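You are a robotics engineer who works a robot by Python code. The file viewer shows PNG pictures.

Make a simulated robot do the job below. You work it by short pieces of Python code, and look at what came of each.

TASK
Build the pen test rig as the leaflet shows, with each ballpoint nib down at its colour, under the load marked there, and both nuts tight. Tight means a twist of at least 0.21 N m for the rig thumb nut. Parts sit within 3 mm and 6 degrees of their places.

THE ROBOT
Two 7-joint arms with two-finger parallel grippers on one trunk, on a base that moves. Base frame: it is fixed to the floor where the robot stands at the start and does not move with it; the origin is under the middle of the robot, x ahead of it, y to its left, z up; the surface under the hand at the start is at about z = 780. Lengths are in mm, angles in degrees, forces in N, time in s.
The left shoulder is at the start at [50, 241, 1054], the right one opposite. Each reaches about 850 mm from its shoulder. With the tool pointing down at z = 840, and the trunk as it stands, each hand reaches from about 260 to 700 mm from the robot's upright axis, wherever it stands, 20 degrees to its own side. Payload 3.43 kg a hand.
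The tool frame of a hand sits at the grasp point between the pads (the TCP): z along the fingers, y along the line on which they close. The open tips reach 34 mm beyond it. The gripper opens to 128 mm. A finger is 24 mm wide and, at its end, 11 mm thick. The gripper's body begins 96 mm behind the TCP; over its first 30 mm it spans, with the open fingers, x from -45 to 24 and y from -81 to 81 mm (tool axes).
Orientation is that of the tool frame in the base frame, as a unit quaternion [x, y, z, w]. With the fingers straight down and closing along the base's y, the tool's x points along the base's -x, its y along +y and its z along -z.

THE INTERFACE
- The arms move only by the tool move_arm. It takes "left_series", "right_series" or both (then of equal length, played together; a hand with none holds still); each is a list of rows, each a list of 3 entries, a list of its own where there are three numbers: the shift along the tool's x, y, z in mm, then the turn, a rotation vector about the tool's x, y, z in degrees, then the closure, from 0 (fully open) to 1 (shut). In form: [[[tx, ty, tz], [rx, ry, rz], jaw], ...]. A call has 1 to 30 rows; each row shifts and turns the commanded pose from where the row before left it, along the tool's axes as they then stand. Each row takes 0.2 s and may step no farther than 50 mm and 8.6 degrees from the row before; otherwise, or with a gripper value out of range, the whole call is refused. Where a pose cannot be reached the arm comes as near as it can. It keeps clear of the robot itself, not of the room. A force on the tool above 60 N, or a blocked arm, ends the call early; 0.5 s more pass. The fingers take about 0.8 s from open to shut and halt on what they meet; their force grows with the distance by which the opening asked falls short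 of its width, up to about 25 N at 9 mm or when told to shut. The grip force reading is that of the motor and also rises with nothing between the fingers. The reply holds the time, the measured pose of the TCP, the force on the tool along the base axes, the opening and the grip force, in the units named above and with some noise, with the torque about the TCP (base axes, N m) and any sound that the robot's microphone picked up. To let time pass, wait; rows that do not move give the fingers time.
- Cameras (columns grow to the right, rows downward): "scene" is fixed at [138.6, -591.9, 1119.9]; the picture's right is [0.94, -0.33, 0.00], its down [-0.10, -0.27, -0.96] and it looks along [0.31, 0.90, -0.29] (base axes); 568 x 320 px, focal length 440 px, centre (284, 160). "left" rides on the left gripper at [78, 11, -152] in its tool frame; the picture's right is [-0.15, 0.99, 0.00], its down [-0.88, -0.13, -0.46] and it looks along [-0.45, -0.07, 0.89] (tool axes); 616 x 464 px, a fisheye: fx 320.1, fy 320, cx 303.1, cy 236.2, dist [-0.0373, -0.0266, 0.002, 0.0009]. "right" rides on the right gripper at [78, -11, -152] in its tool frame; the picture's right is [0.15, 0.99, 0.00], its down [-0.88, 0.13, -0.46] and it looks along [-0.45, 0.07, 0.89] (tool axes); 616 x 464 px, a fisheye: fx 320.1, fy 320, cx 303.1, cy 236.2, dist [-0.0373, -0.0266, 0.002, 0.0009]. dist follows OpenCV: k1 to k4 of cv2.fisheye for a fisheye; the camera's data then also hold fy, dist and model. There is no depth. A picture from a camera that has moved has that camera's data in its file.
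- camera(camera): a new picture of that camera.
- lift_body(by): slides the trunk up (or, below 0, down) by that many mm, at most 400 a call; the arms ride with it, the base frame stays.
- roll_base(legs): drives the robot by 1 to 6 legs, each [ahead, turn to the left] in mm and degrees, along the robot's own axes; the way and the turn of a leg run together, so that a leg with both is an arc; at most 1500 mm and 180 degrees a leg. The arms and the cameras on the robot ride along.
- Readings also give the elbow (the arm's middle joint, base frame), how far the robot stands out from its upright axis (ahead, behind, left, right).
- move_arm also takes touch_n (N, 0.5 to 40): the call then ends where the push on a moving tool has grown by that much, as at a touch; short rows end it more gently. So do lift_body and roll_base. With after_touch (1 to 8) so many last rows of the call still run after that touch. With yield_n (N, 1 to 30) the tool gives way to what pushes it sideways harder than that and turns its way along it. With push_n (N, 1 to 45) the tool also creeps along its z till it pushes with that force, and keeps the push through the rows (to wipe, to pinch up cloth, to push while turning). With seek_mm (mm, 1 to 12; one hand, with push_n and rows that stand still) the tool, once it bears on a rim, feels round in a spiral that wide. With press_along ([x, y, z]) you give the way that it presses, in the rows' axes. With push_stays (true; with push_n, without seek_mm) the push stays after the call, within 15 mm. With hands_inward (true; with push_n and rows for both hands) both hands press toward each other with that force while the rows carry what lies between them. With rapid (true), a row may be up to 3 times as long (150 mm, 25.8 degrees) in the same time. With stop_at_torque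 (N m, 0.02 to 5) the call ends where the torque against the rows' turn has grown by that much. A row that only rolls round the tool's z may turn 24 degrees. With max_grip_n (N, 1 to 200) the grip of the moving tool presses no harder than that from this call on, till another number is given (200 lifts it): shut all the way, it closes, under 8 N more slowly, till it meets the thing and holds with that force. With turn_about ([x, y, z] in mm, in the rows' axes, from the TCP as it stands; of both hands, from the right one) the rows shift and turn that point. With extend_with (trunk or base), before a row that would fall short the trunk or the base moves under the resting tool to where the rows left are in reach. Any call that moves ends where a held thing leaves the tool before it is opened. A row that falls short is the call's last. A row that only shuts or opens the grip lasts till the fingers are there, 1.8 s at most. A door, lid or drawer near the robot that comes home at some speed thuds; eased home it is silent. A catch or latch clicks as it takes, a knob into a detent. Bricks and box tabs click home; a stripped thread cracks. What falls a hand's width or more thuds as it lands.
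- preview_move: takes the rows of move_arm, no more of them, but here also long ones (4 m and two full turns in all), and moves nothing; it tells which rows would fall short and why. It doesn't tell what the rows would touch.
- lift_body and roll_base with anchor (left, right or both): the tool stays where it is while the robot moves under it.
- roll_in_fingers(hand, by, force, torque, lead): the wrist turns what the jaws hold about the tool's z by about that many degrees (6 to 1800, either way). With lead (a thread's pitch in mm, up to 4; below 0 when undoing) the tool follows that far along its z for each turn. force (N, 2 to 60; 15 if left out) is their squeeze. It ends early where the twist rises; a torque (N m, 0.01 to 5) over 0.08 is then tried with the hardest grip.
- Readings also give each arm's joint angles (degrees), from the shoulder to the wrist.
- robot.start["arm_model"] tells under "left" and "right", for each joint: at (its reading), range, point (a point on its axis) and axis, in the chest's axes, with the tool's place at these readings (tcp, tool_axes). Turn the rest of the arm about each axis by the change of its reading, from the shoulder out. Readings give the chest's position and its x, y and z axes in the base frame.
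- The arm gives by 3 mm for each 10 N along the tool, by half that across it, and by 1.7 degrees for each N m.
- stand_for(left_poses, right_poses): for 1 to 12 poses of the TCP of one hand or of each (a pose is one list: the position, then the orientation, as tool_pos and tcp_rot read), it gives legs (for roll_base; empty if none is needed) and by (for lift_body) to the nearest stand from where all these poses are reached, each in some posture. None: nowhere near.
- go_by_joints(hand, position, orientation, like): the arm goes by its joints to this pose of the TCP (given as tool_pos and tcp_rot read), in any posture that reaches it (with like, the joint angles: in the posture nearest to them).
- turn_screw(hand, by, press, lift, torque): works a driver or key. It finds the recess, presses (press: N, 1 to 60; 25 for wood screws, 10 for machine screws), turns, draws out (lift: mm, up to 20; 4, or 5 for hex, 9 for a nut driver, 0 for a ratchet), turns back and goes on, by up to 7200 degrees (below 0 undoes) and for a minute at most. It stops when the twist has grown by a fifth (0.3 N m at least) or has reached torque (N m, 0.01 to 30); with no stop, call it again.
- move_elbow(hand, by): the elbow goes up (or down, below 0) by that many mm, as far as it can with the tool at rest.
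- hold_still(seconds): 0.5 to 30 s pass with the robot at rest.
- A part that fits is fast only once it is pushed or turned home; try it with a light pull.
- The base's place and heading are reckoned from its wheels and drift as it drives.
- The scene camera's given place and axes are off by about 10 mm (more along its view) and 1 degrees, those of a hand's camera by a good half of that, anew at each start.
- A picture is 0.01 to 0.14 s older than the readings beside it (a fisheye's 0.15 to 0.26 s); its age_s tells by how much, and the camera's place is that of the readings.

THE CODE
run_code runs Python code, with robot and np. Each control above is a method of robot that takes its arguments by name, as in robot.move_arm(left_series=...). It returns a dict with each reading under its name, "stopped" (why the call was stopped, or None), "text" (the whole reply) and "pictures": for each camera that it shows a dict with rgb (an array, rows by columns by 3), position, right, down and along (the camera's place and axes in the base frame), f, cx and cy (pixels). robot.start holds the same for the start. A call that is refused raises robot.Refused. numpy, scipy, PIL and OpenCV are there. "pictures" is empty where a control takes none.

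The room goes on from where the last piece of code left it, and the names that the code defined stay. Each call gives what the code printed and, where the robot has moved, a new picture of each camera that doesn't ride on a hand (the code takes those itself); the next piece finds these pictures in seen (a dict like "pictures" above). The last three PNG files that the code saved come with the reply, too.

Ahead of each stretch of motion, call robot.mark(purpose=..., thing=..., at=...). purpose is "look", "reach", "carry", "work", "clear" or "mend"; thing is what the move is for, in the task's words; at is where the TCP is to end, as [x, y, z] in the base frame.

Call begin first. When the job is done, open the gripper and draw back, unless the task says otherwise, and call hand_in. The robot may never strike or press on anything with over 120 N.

Request:
begin()

```text
The code runs in /workdir/runs/start0.
time: 0.0
left_tool_pos: [371.5, 464.7, 1065.4]
left_tcp_rot: [0.0, 1.0, 0.0, 0.0]
left_wrist_force: [0.2, 0.2, 1.3]
left_wrist_torque: [0.01, 0.03, 0.01]
left_grip_width: 127.7
left_gripper_force: 0.1
left_joint angles: [-4.7, 122.6, 20.1, 89.2, 123.2, -102.7, 10.2]
left_elbow: [82.5, 498.9, 1225.1]
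right_tool_pos: [368.8, 50.0, 1070.2]
right_tcp_rot: [0.0, 1.0, 0.0, 0.0]
right_wrist_force: [-0.4, 0.2, -0.5]
right_wrist_torque: [-0.02, 0.03, -0.01]
right_grip_width: 128.2
right_gripper_force: 0.1
right_joint angles: [113.4, -0.1, -69.9, 77.6, -69.7, 113.0, -93.8]
right_elbow: [332.9, -224.6, 1182.6]
trunk travel left (down, up): [-225.0, 176.0]
robot x, y, heading: [-0.7, 0.5, 0.1]
stands out: [417.0, 280.0, 564.0, 298.0]
chest position: [0.8, -0.3, 1053.7]
chest axes: [[1.0, 0.0, 0.0], [0.0, 1.0, 0.0], [0.0, 0.0, 1.0]]
at 0 s; pictures: scene
```

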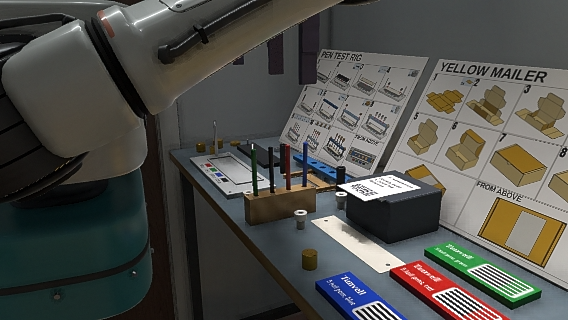

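```python
from PIL import Image
import cv2, json
print(robot.start.keys())
print(json.dumps(robot.start["arm_model"],default=str))
P={}
for c in ["scene","left","right"]:
    r=robot.camera(camera=c)
    p=r["pictures"][c]
    P[c]=p
    print(c,{k:v for k,v in p.items() if k!='rgb'})
    im=Image.fromarray(p['rgb'])
    im.resize((im.width*2,im.height*2),Image.LANCZOS).save(c+".png")
```

```text
dict_keys(['stopped', 'text', 'time', 'left_tool_pos', 'left_tcp_rot', 'left_wrist_force', 'left_wrist_torque', 'left_grip_width', 'left_gripper_force', 'left_joint angles', 'left_elbow', 'right_tool_pos', 'right_tcp_rot', 'right_wrist_force', 'right_wrist_torque', 'right_grip_width', 'right_gripper_force', 'right_joint angles', 'right_elbow', 'trunk travel left (down, up)', 'robot x, y, heading', 'stands out', 'chest position', 'chest axes', 'pictures', 'arm_model'])
{"left": {"at": [-4.72, 122.6, 20.13, 89.15, 123.25, -102.66, 10.18], "range": [[-66.0, 170.0], [-23.0, 147.0], [-147.0, 147.0], [2.0, 144.0], [-164.0, 164.0], [-115.0, 115.0], [-172.0, 172.0]], "point": [[50.0, 176.7, 0.0], [50.0, 241.1, 0.0], [54.1, 319.5, 49.9], [82.9, 498.6, 170.7], [175.7, 498.9, 202.5], [371.6, 463.6, 247.3], [371.6, 463.5, 192.3]], "axis": [[0.0, -1.0, 0.0], [0.9966, 0.0, -0.0823], [-0.0443, -0.8424, -0.537], [0.2779, 0.5059, -0.8166], [-0.9601, 0.1729, -0.2196], [-0.1775, -0.9841, 0.0013], [-0.0002, 0.0014, 1.0]], "slides": [false, false, false, false, false, false, false], "tcp": [371.6, 463.3, 11.3], "tool_axes": [[-1.0, 0.0008, -0.0002], [0.0008, 1.0, -0.0014], [0.0002, -0.0014, -1.0]]}, "right": {"at": [113.35, -0.13, -69.93, 77.61, -69.68, 112.98, -93.81], "range": [[-66.0, 170.0], [-23.0, 147.0], [-147.0, 147.0], [2.0, 144.0], [-164.0, 164.0], [-115.0, 115.0], [-172.0, 172.0]], "point":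 [[50.0, -176.8, 0.0], [50.0, -241.2, 0.0], [135.4, -240.9, 36.9], [331.8, -221.7, 129.2], [356.4, -137.6, 173.2], [369.1, 49.7, 253.2], [369.1, 49.8, 198.2]], "axis": [[0.0, -1.0, 0.0], [0.3964, 0.0, -0.9181], [0.9181, 0.0022, 0.3964], [-0.3716, -0.3431, 0.8626], [0.0623, 0.9179, 0.392], [-0.9977, 0.0678, -0.0003], [0.0004, 0.0016, -1.0]], "slides": [false, false, false, false, false, false, false], "tcp": [369.2, 50.1, 17.2], "tool_axes": [[-1.0, 0.0013, -0.0004], [0.0013, 1.0, 0.0016], [0.0004, 0.0016, -1.0]]}}
scene {'position': array([ 138.6, -591.9, 1119.9]), 'right': array([ 0.9448, -0.3275,  0.    ]), 'down': array([-0.095, -0.274, -0.957]), 'along': array([ 0.3135,  0.9042, -0.29  ]), 'f': 439.6, 'cx': 284.0, 'cy': 160.0, 'age_s': 0.115}
left {'position': array([ 294.3,  475.9, 1217.8]), 'right': array([ 0.148 ,  0.989 , -0.0014]), 'down': array([ 0.88  , -0.1311,  0.4564]), 'along': array([ 0.4512, -0.0688, -0.8897]), 'f': 320.1, 'cx': 303.1, 'cy': 236.2, 'fy': 320.0, 'dist': array([-0.0373, -0.0266,  0.002 ,  0.0009]), 'model': 'fisheye', 'age_s': 0.224}
right {'position': array([ 291.6,   39.7, 1223.6]), 'right': array([-0.1453,  0.9894,  0.0029]), 'down': array([0.8808, 0.128 , 0.4558]), 'along': array([ 0.4505,  0.0688, -0.8901]), 'f': 320.1, 'cx': 303.1, 'cy': 236.2, 'fy': 320.0, 'dist': array([-0.0373, -0.0266,  0.002 ,  0.0009]), 'model': 'fisheye', 'age_s': 0.218}
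at 0 s; pictures: scene.png, left.png, right.png
```

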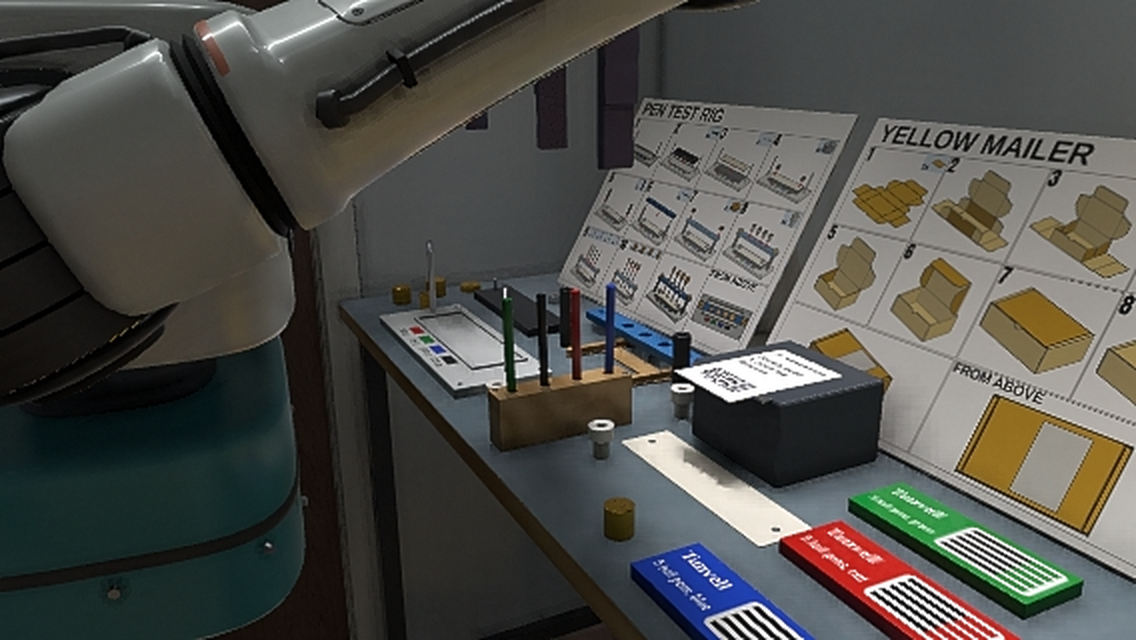

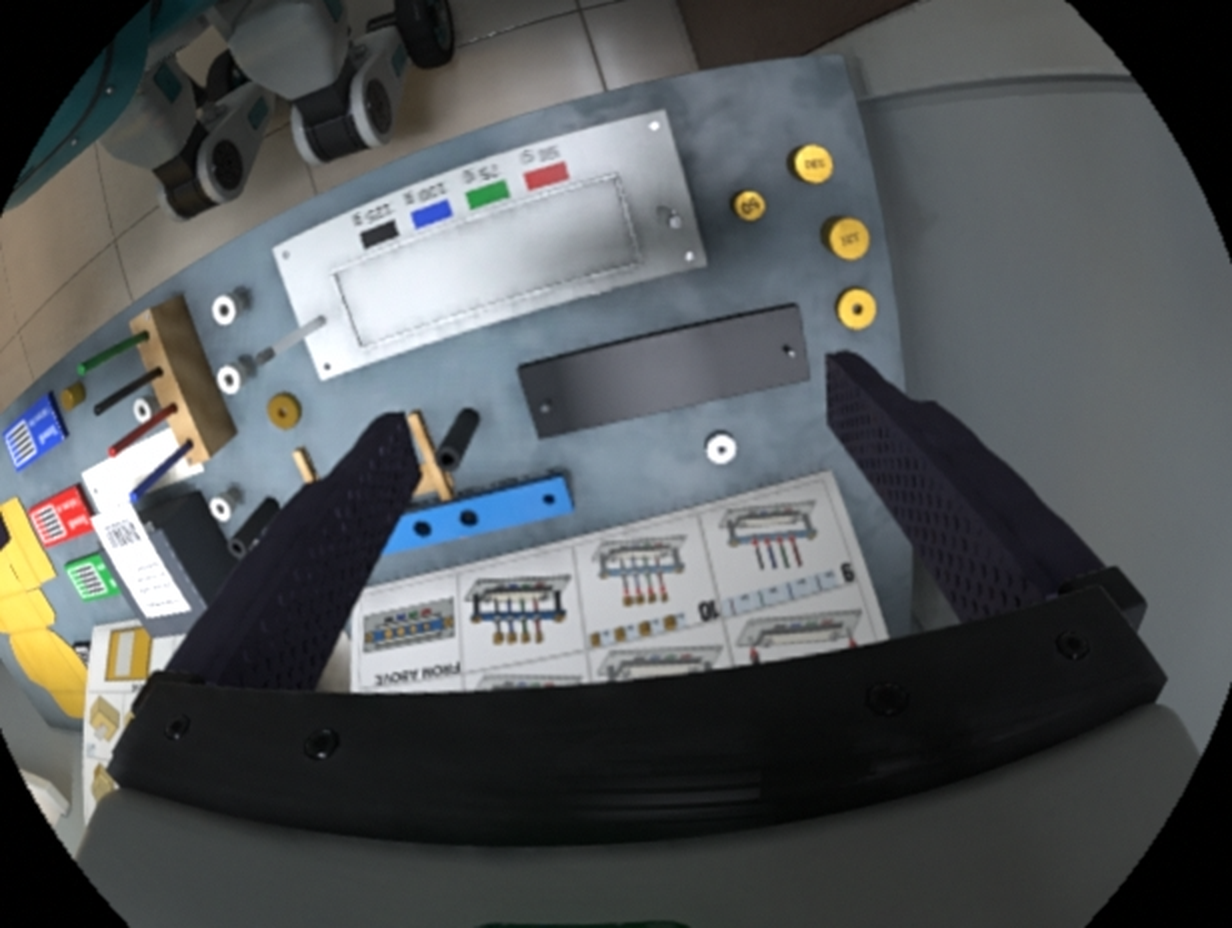

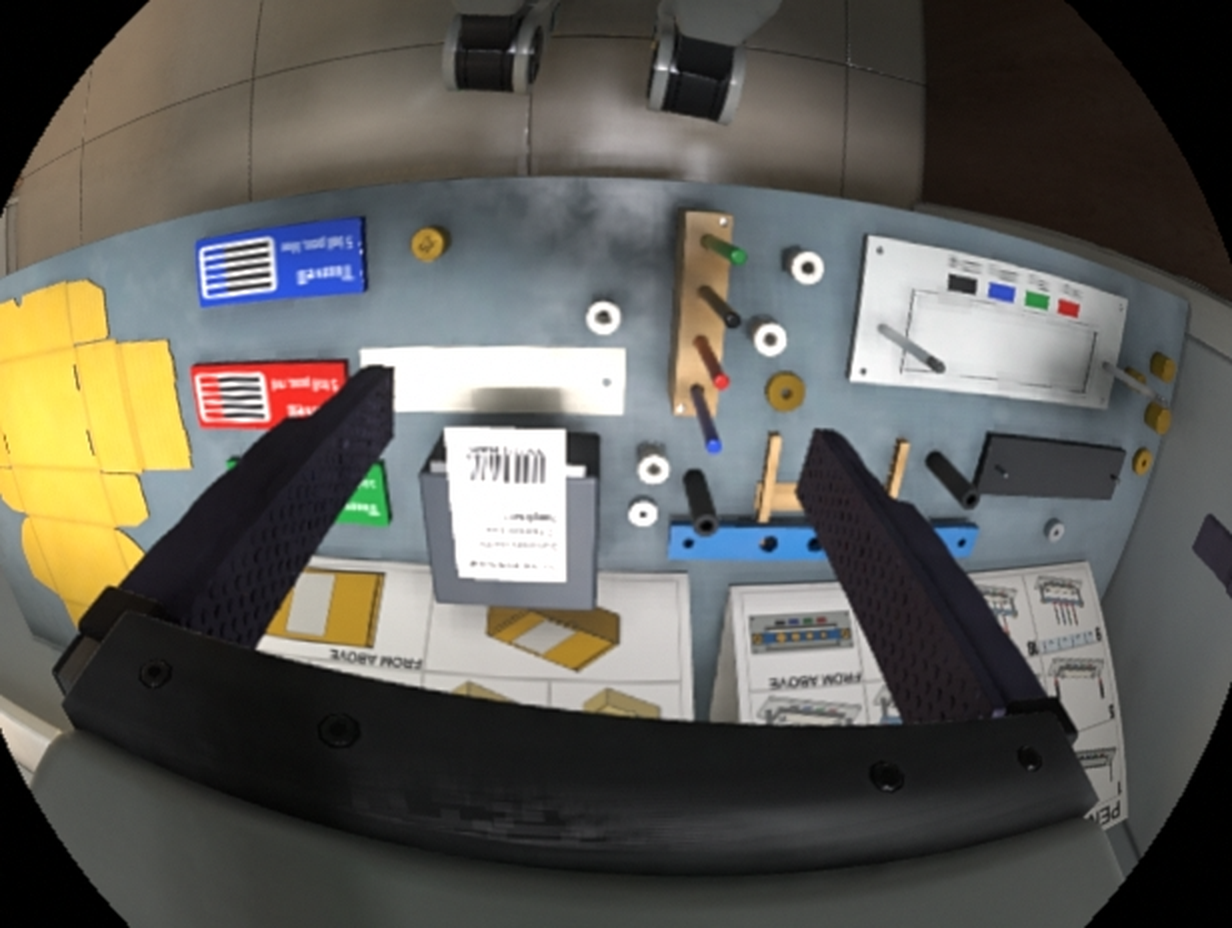

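```python
from scipy.spatial.transform import Rotation as Rot
def proj(p,X):
    X=np.asarray(X,float); d=X-p['position']
    x=d@p['right']; y=d@p['down']; z=d@p['along']
    if 'dist' in p and p.get('model')=='fisheye':
        r=np.hypot(x,y); th=np.arctan2(r,z); k=p['dist']
        td=th*(1+k[0]*th**2+k[1]*th**4+k[2]*th**6+k[3]*th**8)
        s=td/np.maximum(r,1e-9)
        return np.stack([p['cx']+p['f']*x*s,p['cy']+p['fy']*y*s],-1)
    return np.stack([p['cx']+p['f']*x/z,p['cy']+p['f']*y/z],-1)
def ray(p,u,v):
    if 'dist' in p and p.get('model')=='fisheye':
        a=(u-p['cx'])/p['f']; b=(v-p['cy'])/p['fy']; td=np.hypot(a,b); k=p['dist']; th=td
        for _ in range(30):
            f=th*(1+k[0]*th**2+k[1]*th**4+k[2]*th**6+k[3]*th**8)-td
            th-=f/(1+3*k[0]*th**2+5*k[1]*th**4+7*k[2]*th**6+9*k[3]*th**8)
        s=np.sin(th)/max(td,1e-9); d=a*s*p['right']+b*s*p['down']+np.cos(th)*p['along']
    else:
        d=(u-p['cx'])/p['f']*p['right']+(v-p['cy'])/p['f']*p['down']+p['along']
    return d/np.linalg.norm(d)
def onz(p,u,v,z):
    d=ray(p,u,v); return p['position']+d*(z-p['position'][2])/d[2]
def tri(obs):
    A=np.zeros((3,3));b=np.zeros(3)
    for p,u,v in obs:
        d=ray(p,u,v);M=np.eye(3)-np.outer(d,d);A+=M;b+=M@p['position']
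    X=np.linalg.solve(A,b)
    return X,[np.round(proj(p,X)-[u,v],1) for p,u,v in obs]
def plane_img(p,O,ex,ey,w,h,s):
    uu,vv=np.meshgrid(np.arange(w),np.arange(h))
    X=np.asarray(O,float)+uu[...,None]/s*np.asarray(ex,float)+vv[...,None]/s*np.asarray(ey,float)
    q=proj(p,X).astype(np.float32)
    return cv2.remap(p['rgb'],q[...,0],q[...,1],cv2.INTER_CUBIC)
def ortho(p,z,x0,x1,y0,y1,s=2,grid=50,name=None):
    # picture up = +x, left = +y
    w=int((y1-y0)*s);h=int((x1-x0)*s)
    im=plane_img(p,[x1,y1,z],[0,-1,0],[-1,0,0],w,h,s).copy()
    if grid:
        for x in range(int(np.ceil(x0/grid))*grid,int(x1)+1,grid):
            v=int(round((x1-x)*s)); cv2.line(im,(0,v),(10,v),(255,255,0),1); cv2.putText(im,str(x),(12,v+4),0,0.4,(255,255,0),1)
            for y in range(int(np.ceil(y0/grid))*grid,int(y1)+1,grid):
                u=int(round((y1-y)*s)); cv2.drawMarker(im,(u,v),(255,0,255),cv2.MARKER_CROSS,5,1)
        for y in range(int(np.ceil(y0/grid))*grid,int(y1)+1,grid):
            u=int(round((y1-y)*s)); cv2.line(im,(u,0),(u,10),(255,255,0),1); cv2.putText(im,str(y),(u-12,22),0,0.4,(255,255,0),1)
    if name: Image.fromarray(im).save(name)
    return im
def crop(p,u0,v0,u1,v1,k,name=None,rot=False,ticks=True):
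    a=p['rgb'] if isinstance(p,dict) else p
    im=cv2.resize(a[v0:v1,u0:u1],None,fx=k,fy=k,interpolation=cv2.INTER_CUBIC)
    if rot: im=im[::-1,::-1].copy()
    elif ticks:
        st=10 if k>=5 else 20
        for u in range((u0//st+1)*st,u1,st):
            x=int((u-u0+.5)*k); cv2.line(im,(x,0),(x,6),(255,255,0),1); cv2.putText(im,str(u),(x-12,18),0,0.35,(255,255,0),1)
        for v in range((v0//st+1)*st,v1,st):
            y=int((v-v0+.5)*k); cv2.line(im,(0,y),(6,y),(255,255,0),1); cv2.putText(im,str(v),(8,y+4),0,0.35,(255,255,0),1)
    if name: Image.fromarray(im).save(name)
    return im
P0=dict(P)
ortho(P['left'],780,230,680,50,720,2,name='a.png')
ortho(P['right'],780,230,680,-200,470,2,name='b.png')
crop(P['scene'],270,40,440,190,7,'c.png')
```

```text
at 0 s; pictures: a.png, b.png, c.png
```

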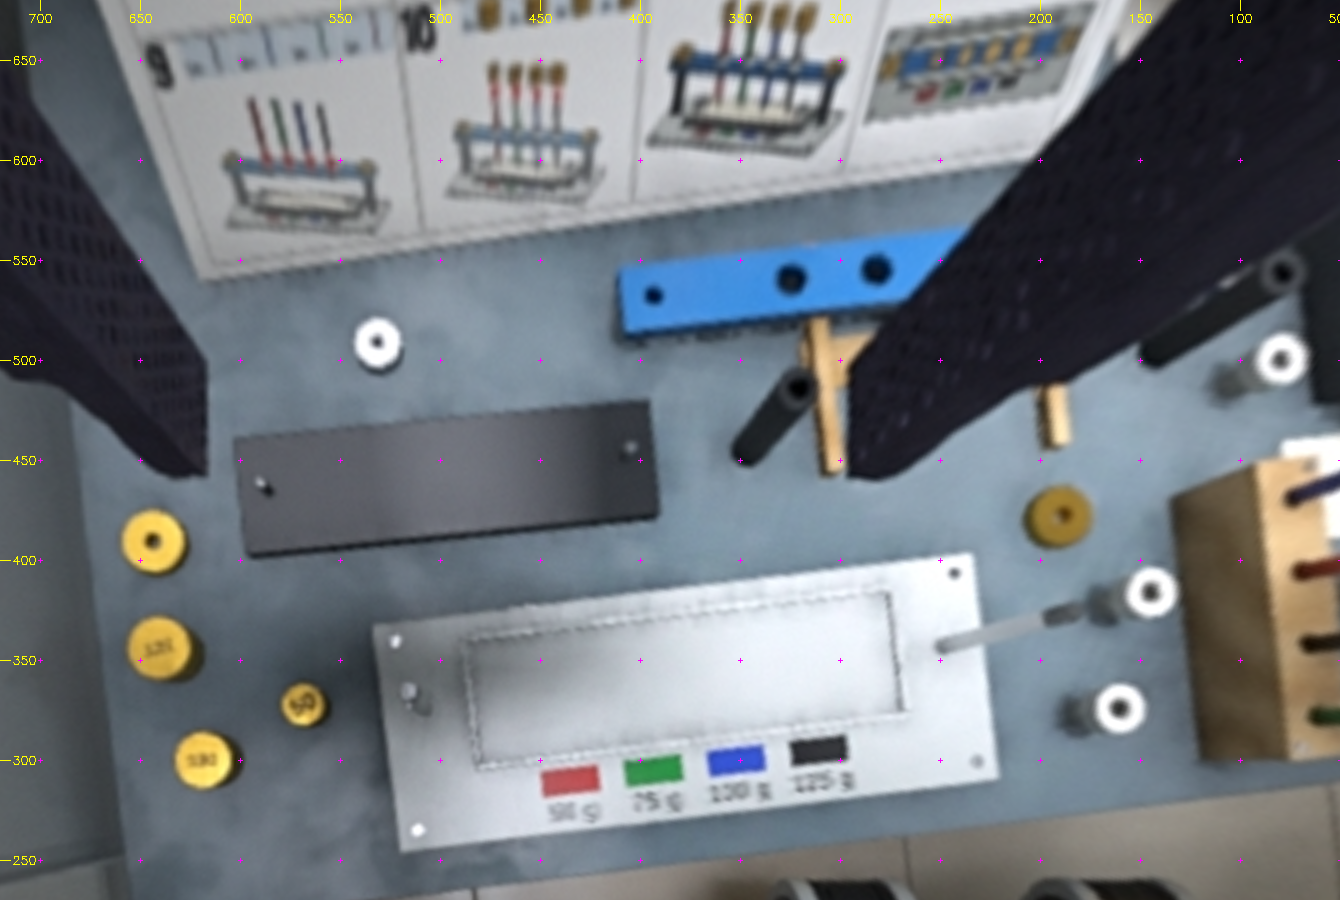

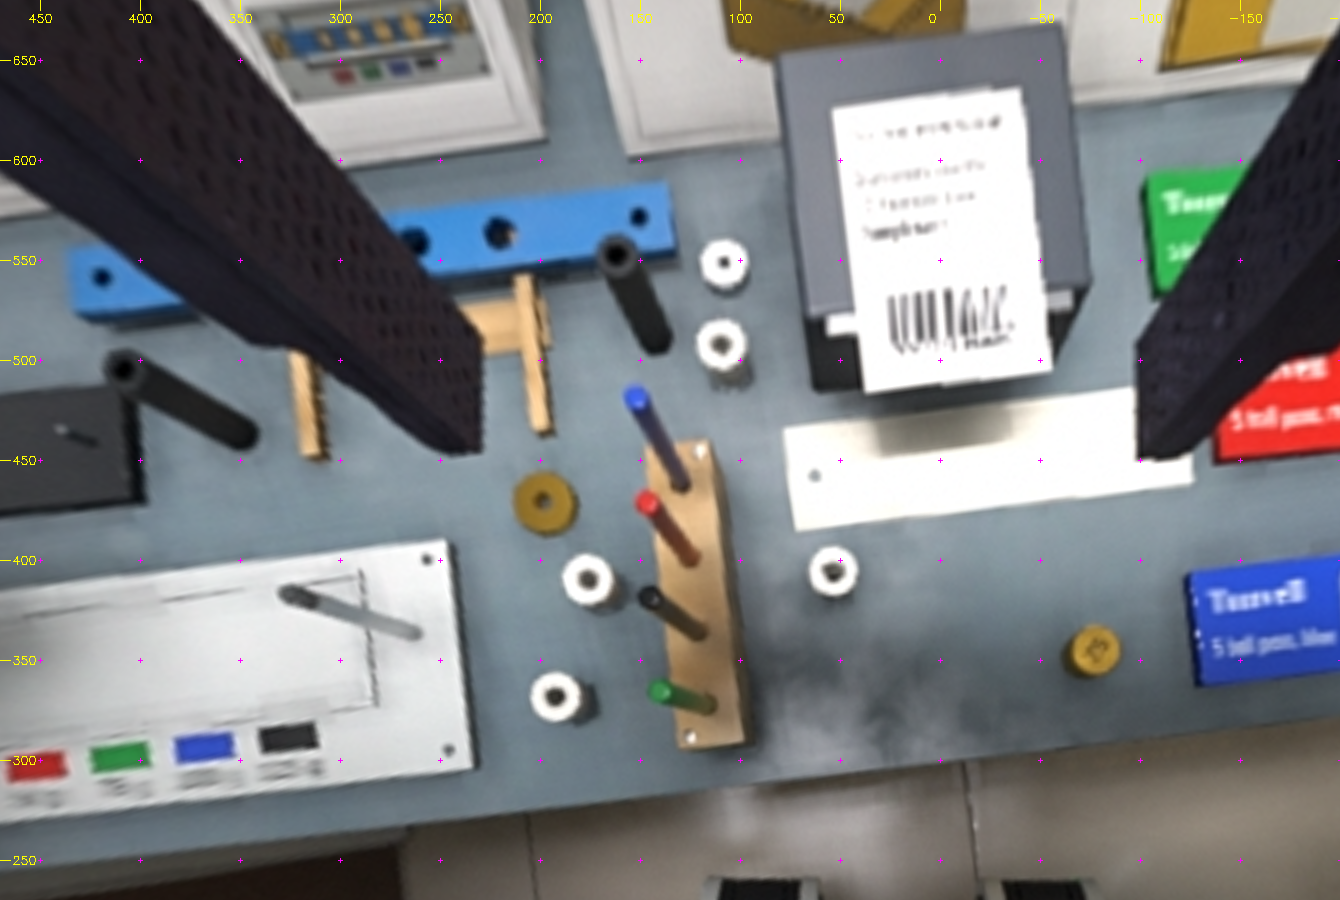

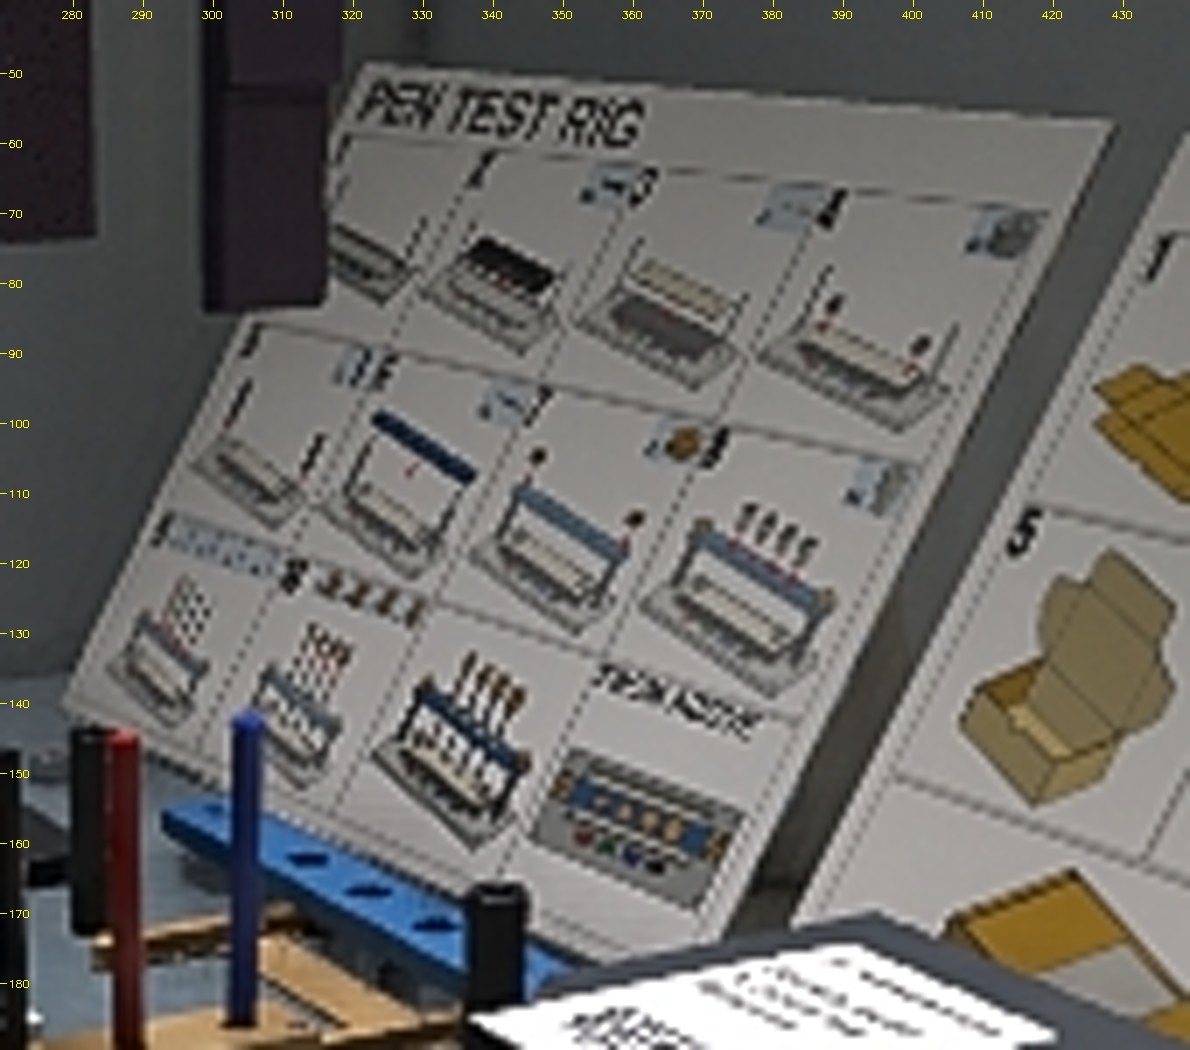

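```python
rs=[robot.camera(camera='left') for i in range(6)]
print(rs[0]['text'])
for r in rs: print(r.get('left_tool_pos'),r.get('left_tcp_rot'),r['pictures']['left']['position'],r['pictures']['left']['along'])
def avg(c,n=6):
    rs=[robot.camera(camera=c)['pictures'][c] for i in range(n)]
    p=dict(rs[-1]); p['rgb']=np.mean([q['rgb'] for q in rs],0).round().astype(np.uint8)
    for k in ['position','right','down','along']: p[k]=np.mean([q[k] for q in rs],0)
    return p
for c in ['scene','left','right']: P0[c]=avg(c,8)
S=P0['scene']
from scipy.optimize import least_squares
bl=np.array([541,620,780.]);br=np.array([608,198,780.])
e=(br-bl)/np.linalg.norm(br-bl); n=np.array([-e[1],e[0],0]); 
def f(x):
    up=n*np.sin(x[1])+np.array([0,0,np.cos(x[1])])
    return np.r_[proj(S,bl+x[0]*up)-[322,48.5],proj(S,br+x[0]*up)-[428,57]]
s=least_squares(f,[300,0.4]);print(n,s.x[0],np.degrees(s.x[1]),s.fun,proj(S,bl))
crop(S,180,110,400,290,6,'a.png')
crop(P0['right'],160,90,400,300,5,'b.png')
crop(P0['right'],330,90,590,300,5,'c.png')
```

```text
taken
None None [ 294.3  475.9 1217.8] [ 0.4512 -0.0688 -0.8897]
None None [ 294.3  475.9 1217.8] [ 0.4512 -0.0688 -0.8897]
None None [ 294.3  475.9 1217.8] [ 0.4512 -0.0688 -0.8897]
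None None [ 294.3  475.9 1217.8] [ 0.4512 -0.0688 -0.8897]
None None [ 294.3  475.9 1217.8] [ 0.4512 -0.0688 -0.8897]
None None [ 294.3  475.9 1217.8] [ 0.4512 -0.0688 -0.8897]
[0.98762978 0.15680378 0.        ] 312.63459559082133 27.278643257595306 [-1.05812841  0.12871165  0.88307264 -0.02949775] [278.43735914 145.01814464]
at 0 s; pictures: a.png, b.png, c.png
```

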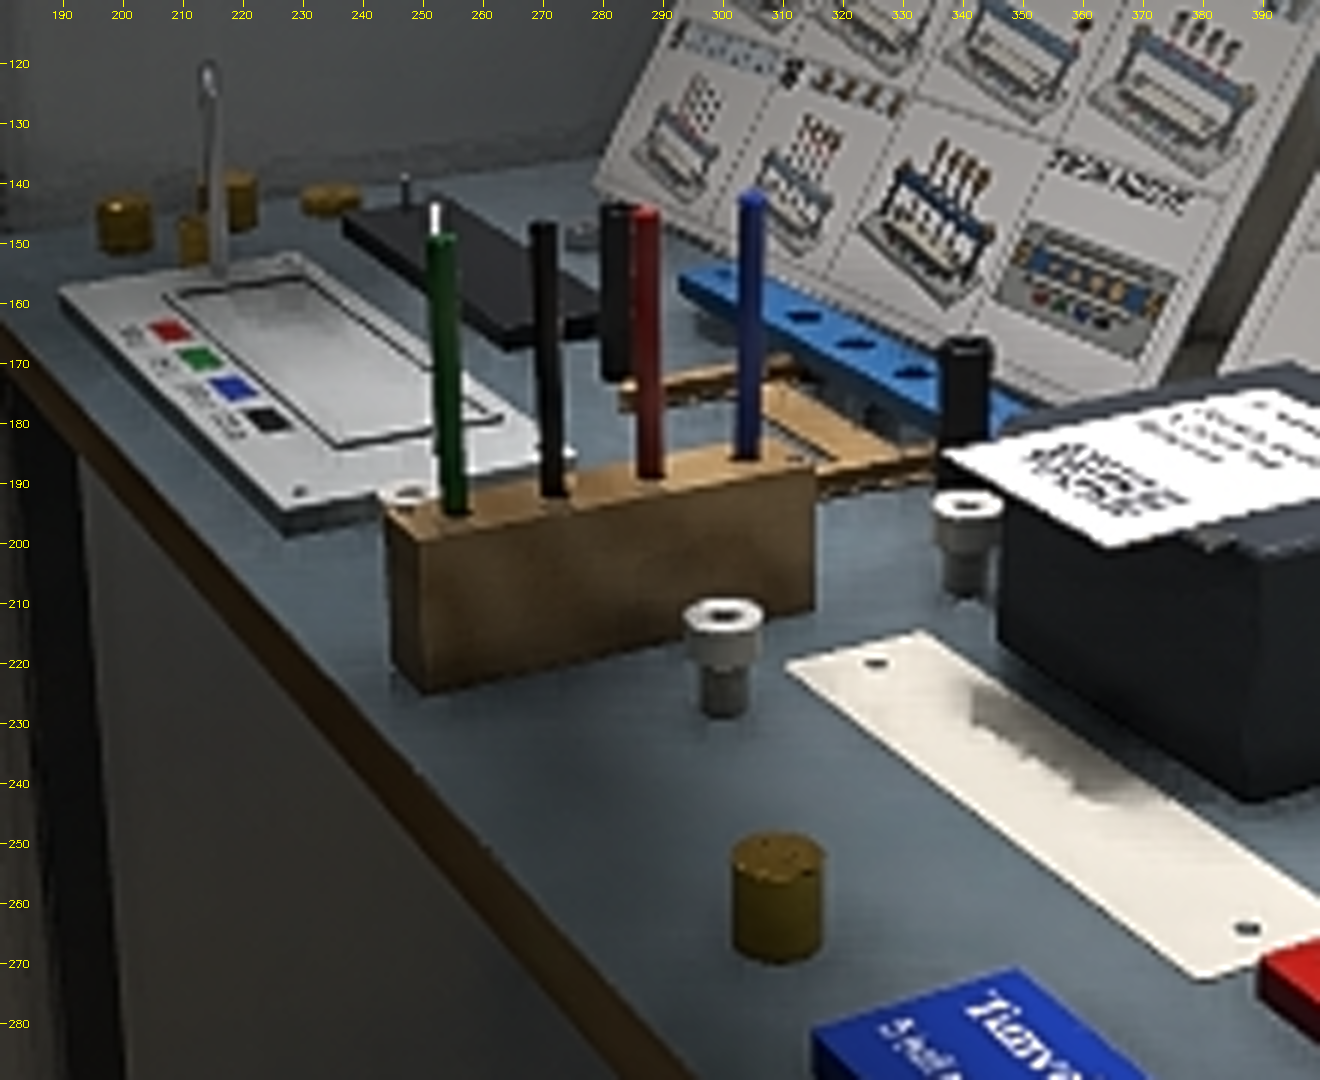

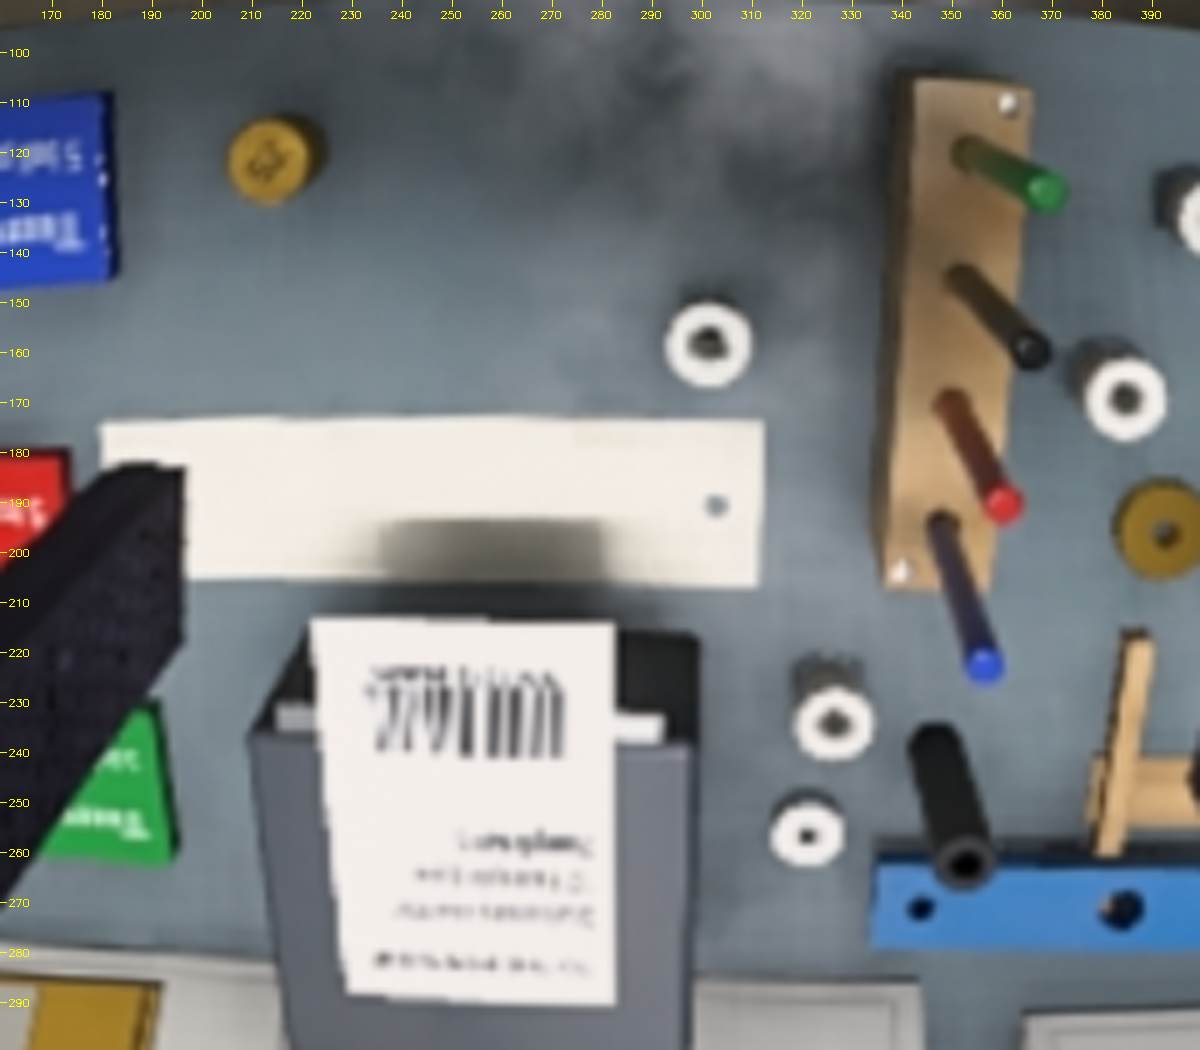

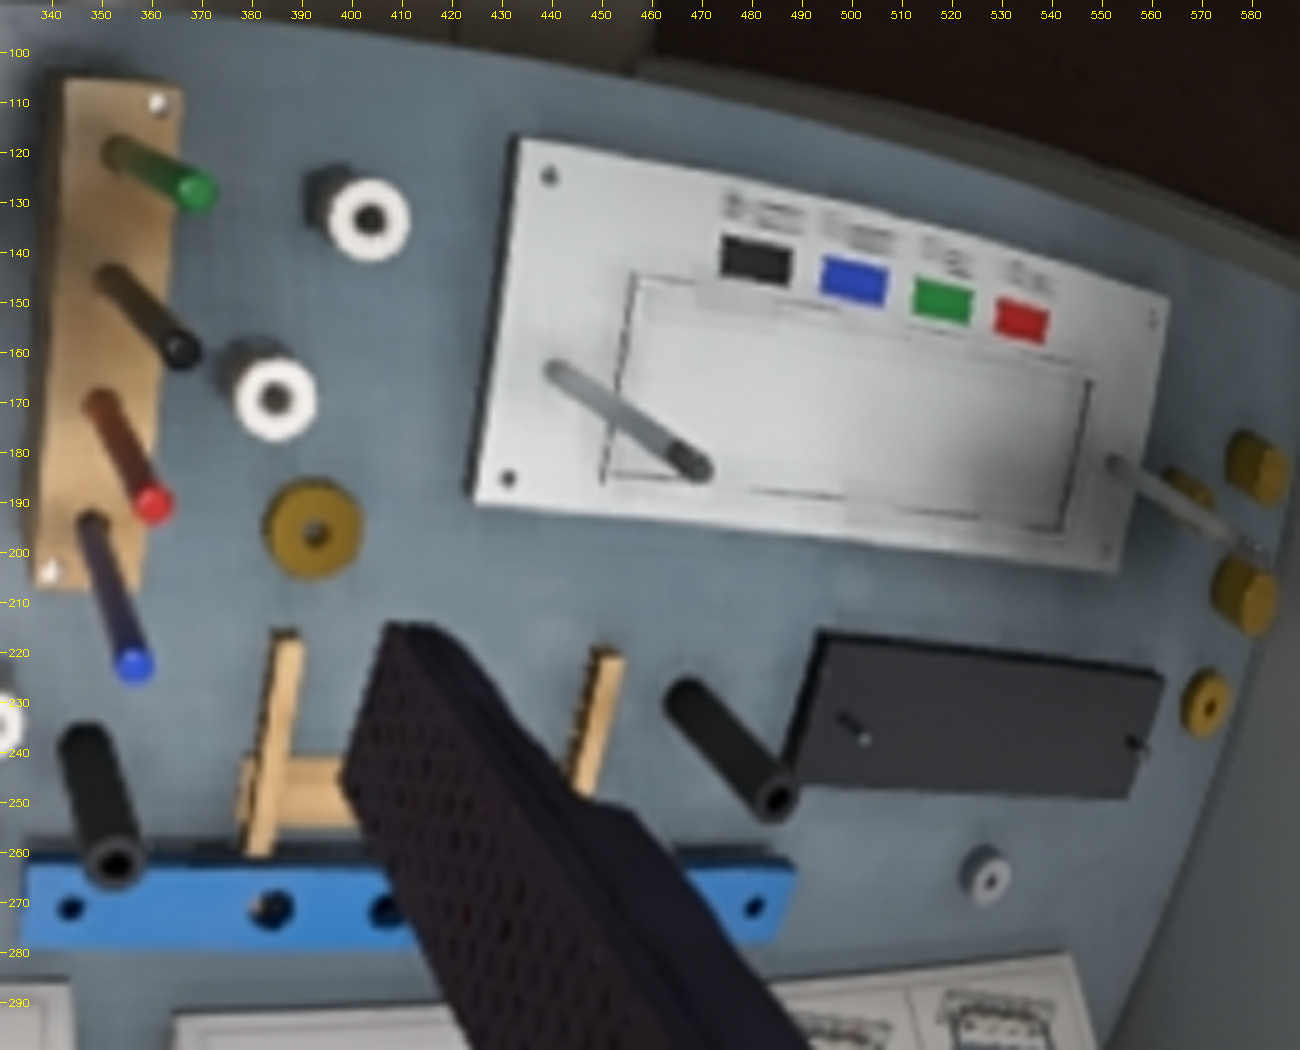

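```python
from scipy.spatial.transform import Slerp
print(robot.start['left_tcp_rot'],robot.start['left_tool_pos'])
RD=Rot.from_quat([0,1,0,0])
def ori(yaw=0,tilt=0,roll=0):
    # tilt>0: fingers lean away from the camera side
    return Rot.from_euler('z',yaw,degrees=True)*Rot.from_euler('y',-tilt,degrees=True)*Rot.from_euler('x',roll,degrees=True)*RD
CMD={h:[np.array(robot.start[h+'_tool_pos'],float),Rot.from_quat(robot.start[h+'_tcp_rot']),0.0] for h in ['left','right']}
LAST=robot.start
def jaw(w): return float(np.clip(1-w/128.,0,1))
def plan(h,wps,v=45,w=8.0,blend=25,ease=True,n=None,start=None):
    p0,R0,j0=start or CMD[h]
    pts=[p0];Rs=[R0];js=[j0]
    for wp in wps:
        pts.append(np.array(wp[0],float)); Rs.append(wp[1] if len(wp)>1 and wp[1] is not None else Rs[-1]); js.append(wp[2] if len(wp)>2 and wp[2] is not None else js[-1])
    c=[0]
    for i in range(1,len(pts)):
        c.append(c[-1]+max(np.linalg.norm(pts[i]-pts[i-1])/v,np.degrees((Rs[i-1].inv()*Rs[i]).magnitude())/w,1e-3))
    c=np.array(c);pts=np.array(pts);sl=Slerp(c,Rot.concatenate(Rs))
    def pos(s):
        q=np.array([np.interp(s,c,pts[:,k]) for k in range(3)])
        for i in range(1,len(pts)-1):
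            La=np.linalg.norm(pts[i]-pts[i-1]);Lb=np.linalg.norm(pts[i+1]-pts[i])
            if La<1e-6 or Lb<1e-6 or blend<=0: continue
            fa=min(blend/La,.5);fb=min(blend/Lb,.5)
            sa=c[i]-fa*(c[i]-c[i-1]);sb=c[i]+fb*(c[i+1]-c[i])
            if sa<s<sb:
                t=(s-sa)/(c[i]-sa)*.5 if s<c[i] else .5+.5*(s-c[i])/(sb-c[i])
                A=pts[i]+fa*(pts[i-1]-pts[i]);B=pts[i]+fb*(pts[i+1]-pts[i])
                q=(1-t)**2*A+2*t*(1-t)*pts[i]+t*t*B
        return q
    T=c[-1]
    N=n or max(1,int(np.ceil(T+(1.5 if ease and T>0.6 else 0))))
    wt=np.ones(N)
    if ease and N>=3:
        wt[0]=.55;wt[-1]=.35
        if N>=5: wt[-2]=.75
    ss=np.cumsum(wt)/wt.sum()*T
    rows=[];p,R=p0,R0
    for s in ss:
        s=min(s,T);q=pos(s);Q=sl(s)
        rows.append([[float(a) for a in R.inv().apply(q-p)],[float(a) for a in np.degrees((R.inv()*Q).as_rotvec())],float(np.interp(s,c,js))])
        p,R=q,Q
    return rows,[pts[-1].copy(),Rs[-1],js[-1]]
def meas(h='left',r=None):
    r=r or LAST
    return np.array(r[h+'_tool_pos'],float),Rot.from_quat(r[h+'_tcp_rot'])
def rep(r,h='left'):
    p,R=meas(h,r)
    print('t',r['time'],'stop',r['stopped'],'pos',p,'d',np.round(p-CMD[h][0],1),'dR',np.round(np.degrees((R*CMD[h][1].inv()).as_rotvec()),2),'F',r[h+'_wrist_force'],'T',r[h+'_wrist_torque'],'w',r[h+'_grip_width'],'g',r[h+'_gripper_force'],'J',r[h+'_joint angles'],'el',r[h+'_elbow'])
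    for l in r['text'].split('\n'):
        if not l.startswith(('left_','right_','time','trunk','robot x','stands','chest')): print('  |',l)
def go(wps,h='left',kw={},**k):
    global LAST
    rows,end=plan(h,wps,**k)
    for i in range(0,len(rows),30):
        r=robot.move_arm(**{h+'_series':rows[i:i+30]},**kw); LAST=r
        if r['stopped']: break
    CMD[h]=end
    rep(r,h)
    if r['stopped']:
        p,R=meas(h,r); CMD[h]=[p,end[1] if (R*end[1].inv()).magnitude()<0.02 else R,end[2]]
    return r
def prev(wps,h='left',start=None,**k):
    rows,end=plan(h,wps,**k)
    for i in range(0,1):
        print(len(rows),robot.preview_move(**{h+'_series':rows[:30]})['text'])
Rl=ori(10,38)
print(Rl.apply([0,0,1]),np.array([510,455,1030])+Rl.apply([78,11,-152]),Rl.apply([-.45,-.07,.89]))
prev([([510,455,1030],Rl,0)])
```

```text
[0.0, 1.0, 0.0, 0.0] [371.5, 464.7, 1065.4]
[ 0.60630819  0.10690849 -0.78801075] [ 355.39997477  438.90953706 1101.75603947] [ 0.90098726  0.0877885  -0.42428191]
7 every row is in reach
at 0 s; pictures: scene
```

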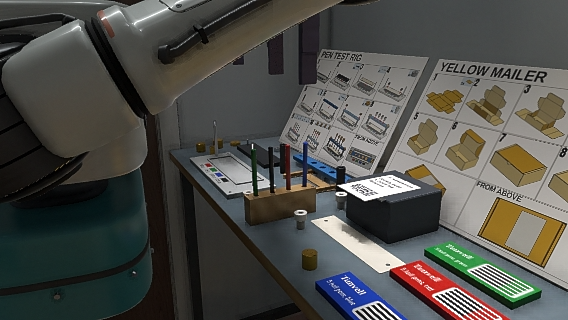

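```python
robot.mark(purpose="look",thing="leaflet",at=[510,455,1030])
r=go([([510,455,1030],Rl,0)])
print(r['text'])
import time
time.sleep(0.5)
P1=avg('left',8)
V={'L0':P0['left'],'R0':P0['right'],'L1':P1}
Image.fromarray(P1['rgb'][::-1,::-1]).resize((1232,928),Image.LANCZOS).save('a.png')
up=n*np.sin(s.x[1])+np.array([0,0,np.cos(s.x[1])])
im=plane_img(P1,bl+up*330-e*20,e,-up,1410,1050,3)
Image.fromarray(im).save('b.png')
```

```text
t 1.9 stop None pos [ 510.8  455.2 1029.7] d [ 0.8  0.2 -0.3] dR [-0.23 -0.2  -0.14] F [-0.5, 0.1, 0.1] T [-0.03, -0.01, 0.04] w 127.7 g 0.0 J [-5.8, 114.7, 17.9, 104.9, 95.7, -61.7, 35.8] el [85.0, 517.2, 1187.8]
  | left joints allow a turn about the tool's z of: [200.0, -140.0]
time: 1.9
left_tool_pos: [510.8, 455.2, 1029.7]
left_tcp_rot: [-0.082, 0.942, 0.026, 0.326]
left_wrist_force: [-0.5, 0.1, 0.1]
left_wrist_torque: [-0.03, -0.01, 0.04]
left_grip_width: 127.7
left_gripper_force: 0.0
left_joint angles: [-5.8, 114.7, 17.9, 104.9, 95.7, -61.7, 35.8]
left_elbow: [85.0, 517.2, 1187.8]
right_tool_pos: [368.7, 50.0, 1070.2]
right_tcp_rot: [0.0, 1.0, 0.0, 0.0]
right_wrist_force: [0.0, -0.6, 0.0]
right_wrist_torque: [0.01, -0.03, -0.02]
right_grip_width: 128.2
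right_gripper_force: 0.1
right_joint angles: [113.4, -0.1, -69.9, 77.6, -69.7, 113.0, -93.8]
right_elbow: [332.9, -224.6, 1182.6]
left joints allow a turn about the tool's z of: [200.0, -140.0]
trunk travel left (down, up): [-225.0, 176.0]
robot x, y, heading: [-0.7, 0.5, 0.1]
stands out: [553.0, 280.0, 590.0, 297.0]
chest position: [0.7, -0.3, 1053.7]
chest axes: [[1.0, 0.0, 0.0001], [0.0, 1.0, -0.0001], [-0.0001, 0.0001, 1.0]]
at 2 s; pictures: scene, a.png, b.png
```

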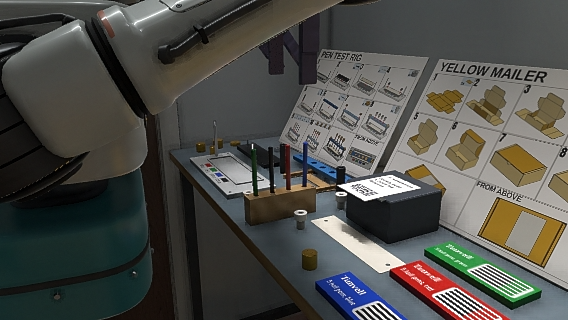

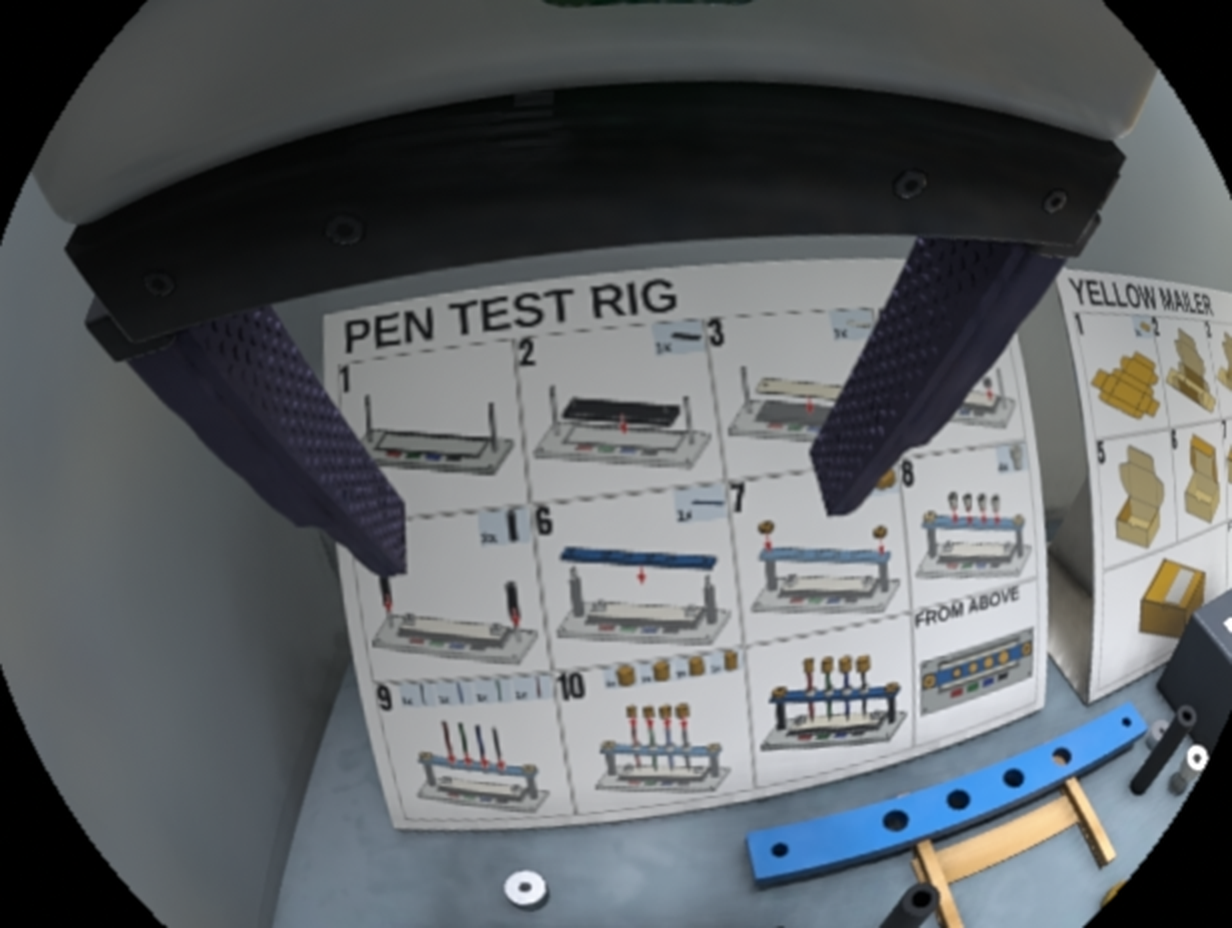

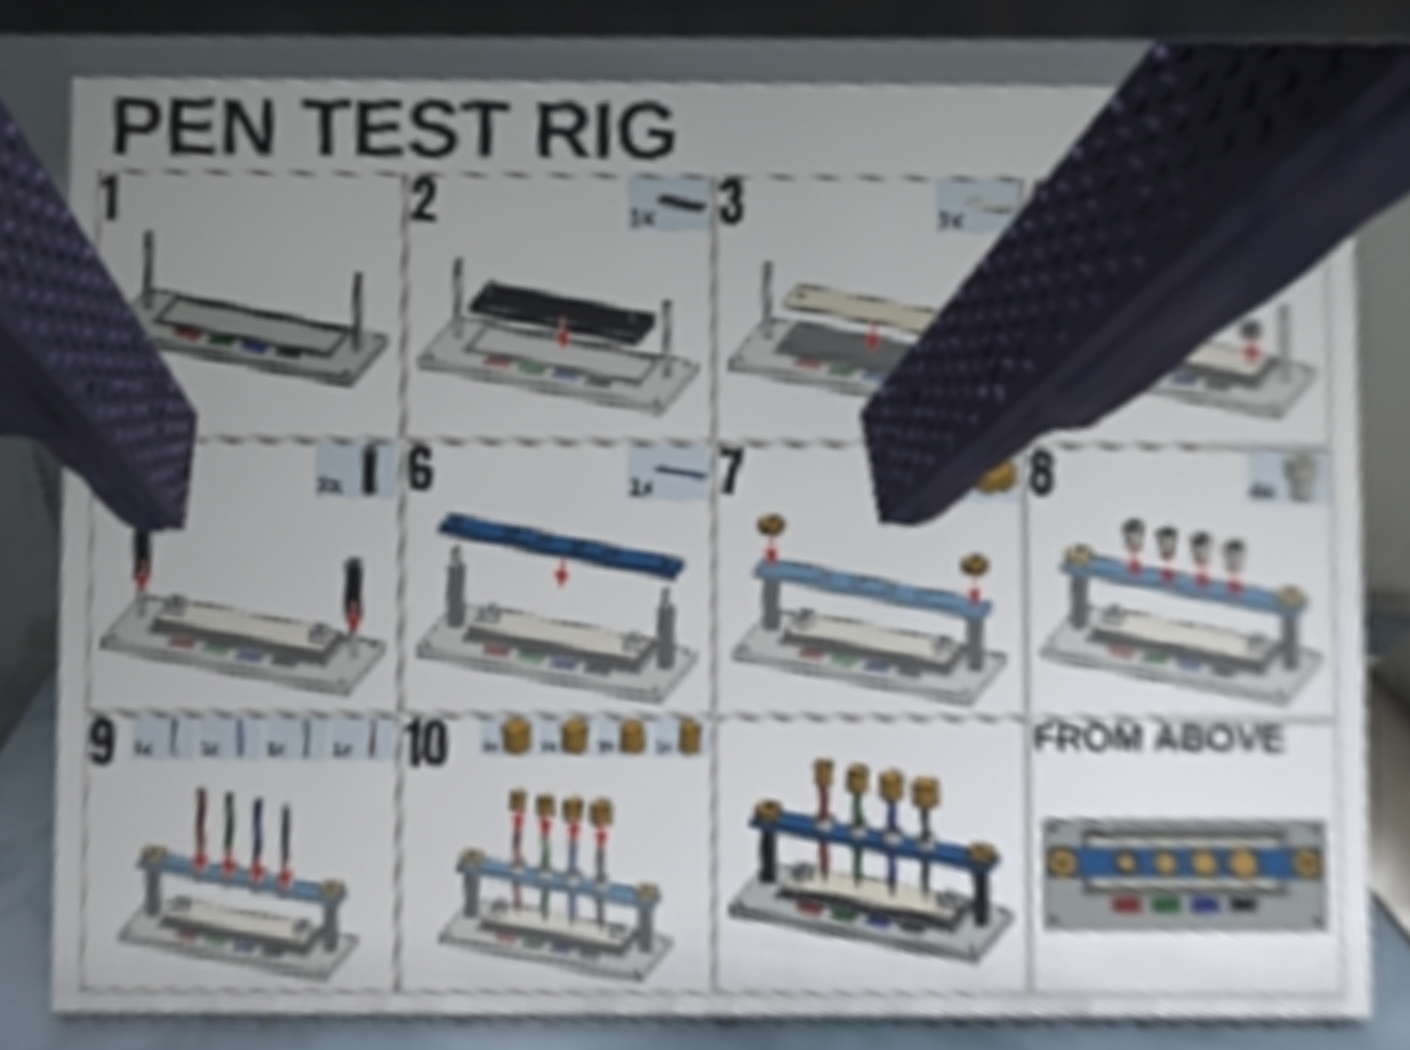

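```python
prev([([441,497,930],ori(95),jaw(90))])
robot.mark(purpose="reach",thing="dark plate",at=[441,497,930])
r=go([([441,497,930],ori(95),jaw(90))])
def snap(name,c='left',n=6,save='a.png'):
    p=avg(c,n); V[name]=p; p['w']=LAST[c+'_grip_width'] if c!='scene' else None
    if save: crop(p,0,0,p['rgb'].shape[1],p['rgb'].shape[0],2,save)
    return p
p=snap('L2')
ortho(p,788,250,600,300,700,3,name='b.png');
```

```text
13 every row is in reach
t 5.2 stop None pos [440.9 496.2 929.7] d [-0.1 -0.8 -0.3] dR [0.08 0.08 0.11] F [0.0, 0.2, -0.7] T [-0.02, 0.0, -0.01] w 94.1 g 0.0 J [-24.6, 124.6, 13.5, 84.4, 123.0, -79.6, 98.1] el [143.0, 492.1, 1208.0]
  | left joints allow a turn about the tool's z of: [270.0, -90.0]
at 5 s; pictures: scene, a.png, b.png
```

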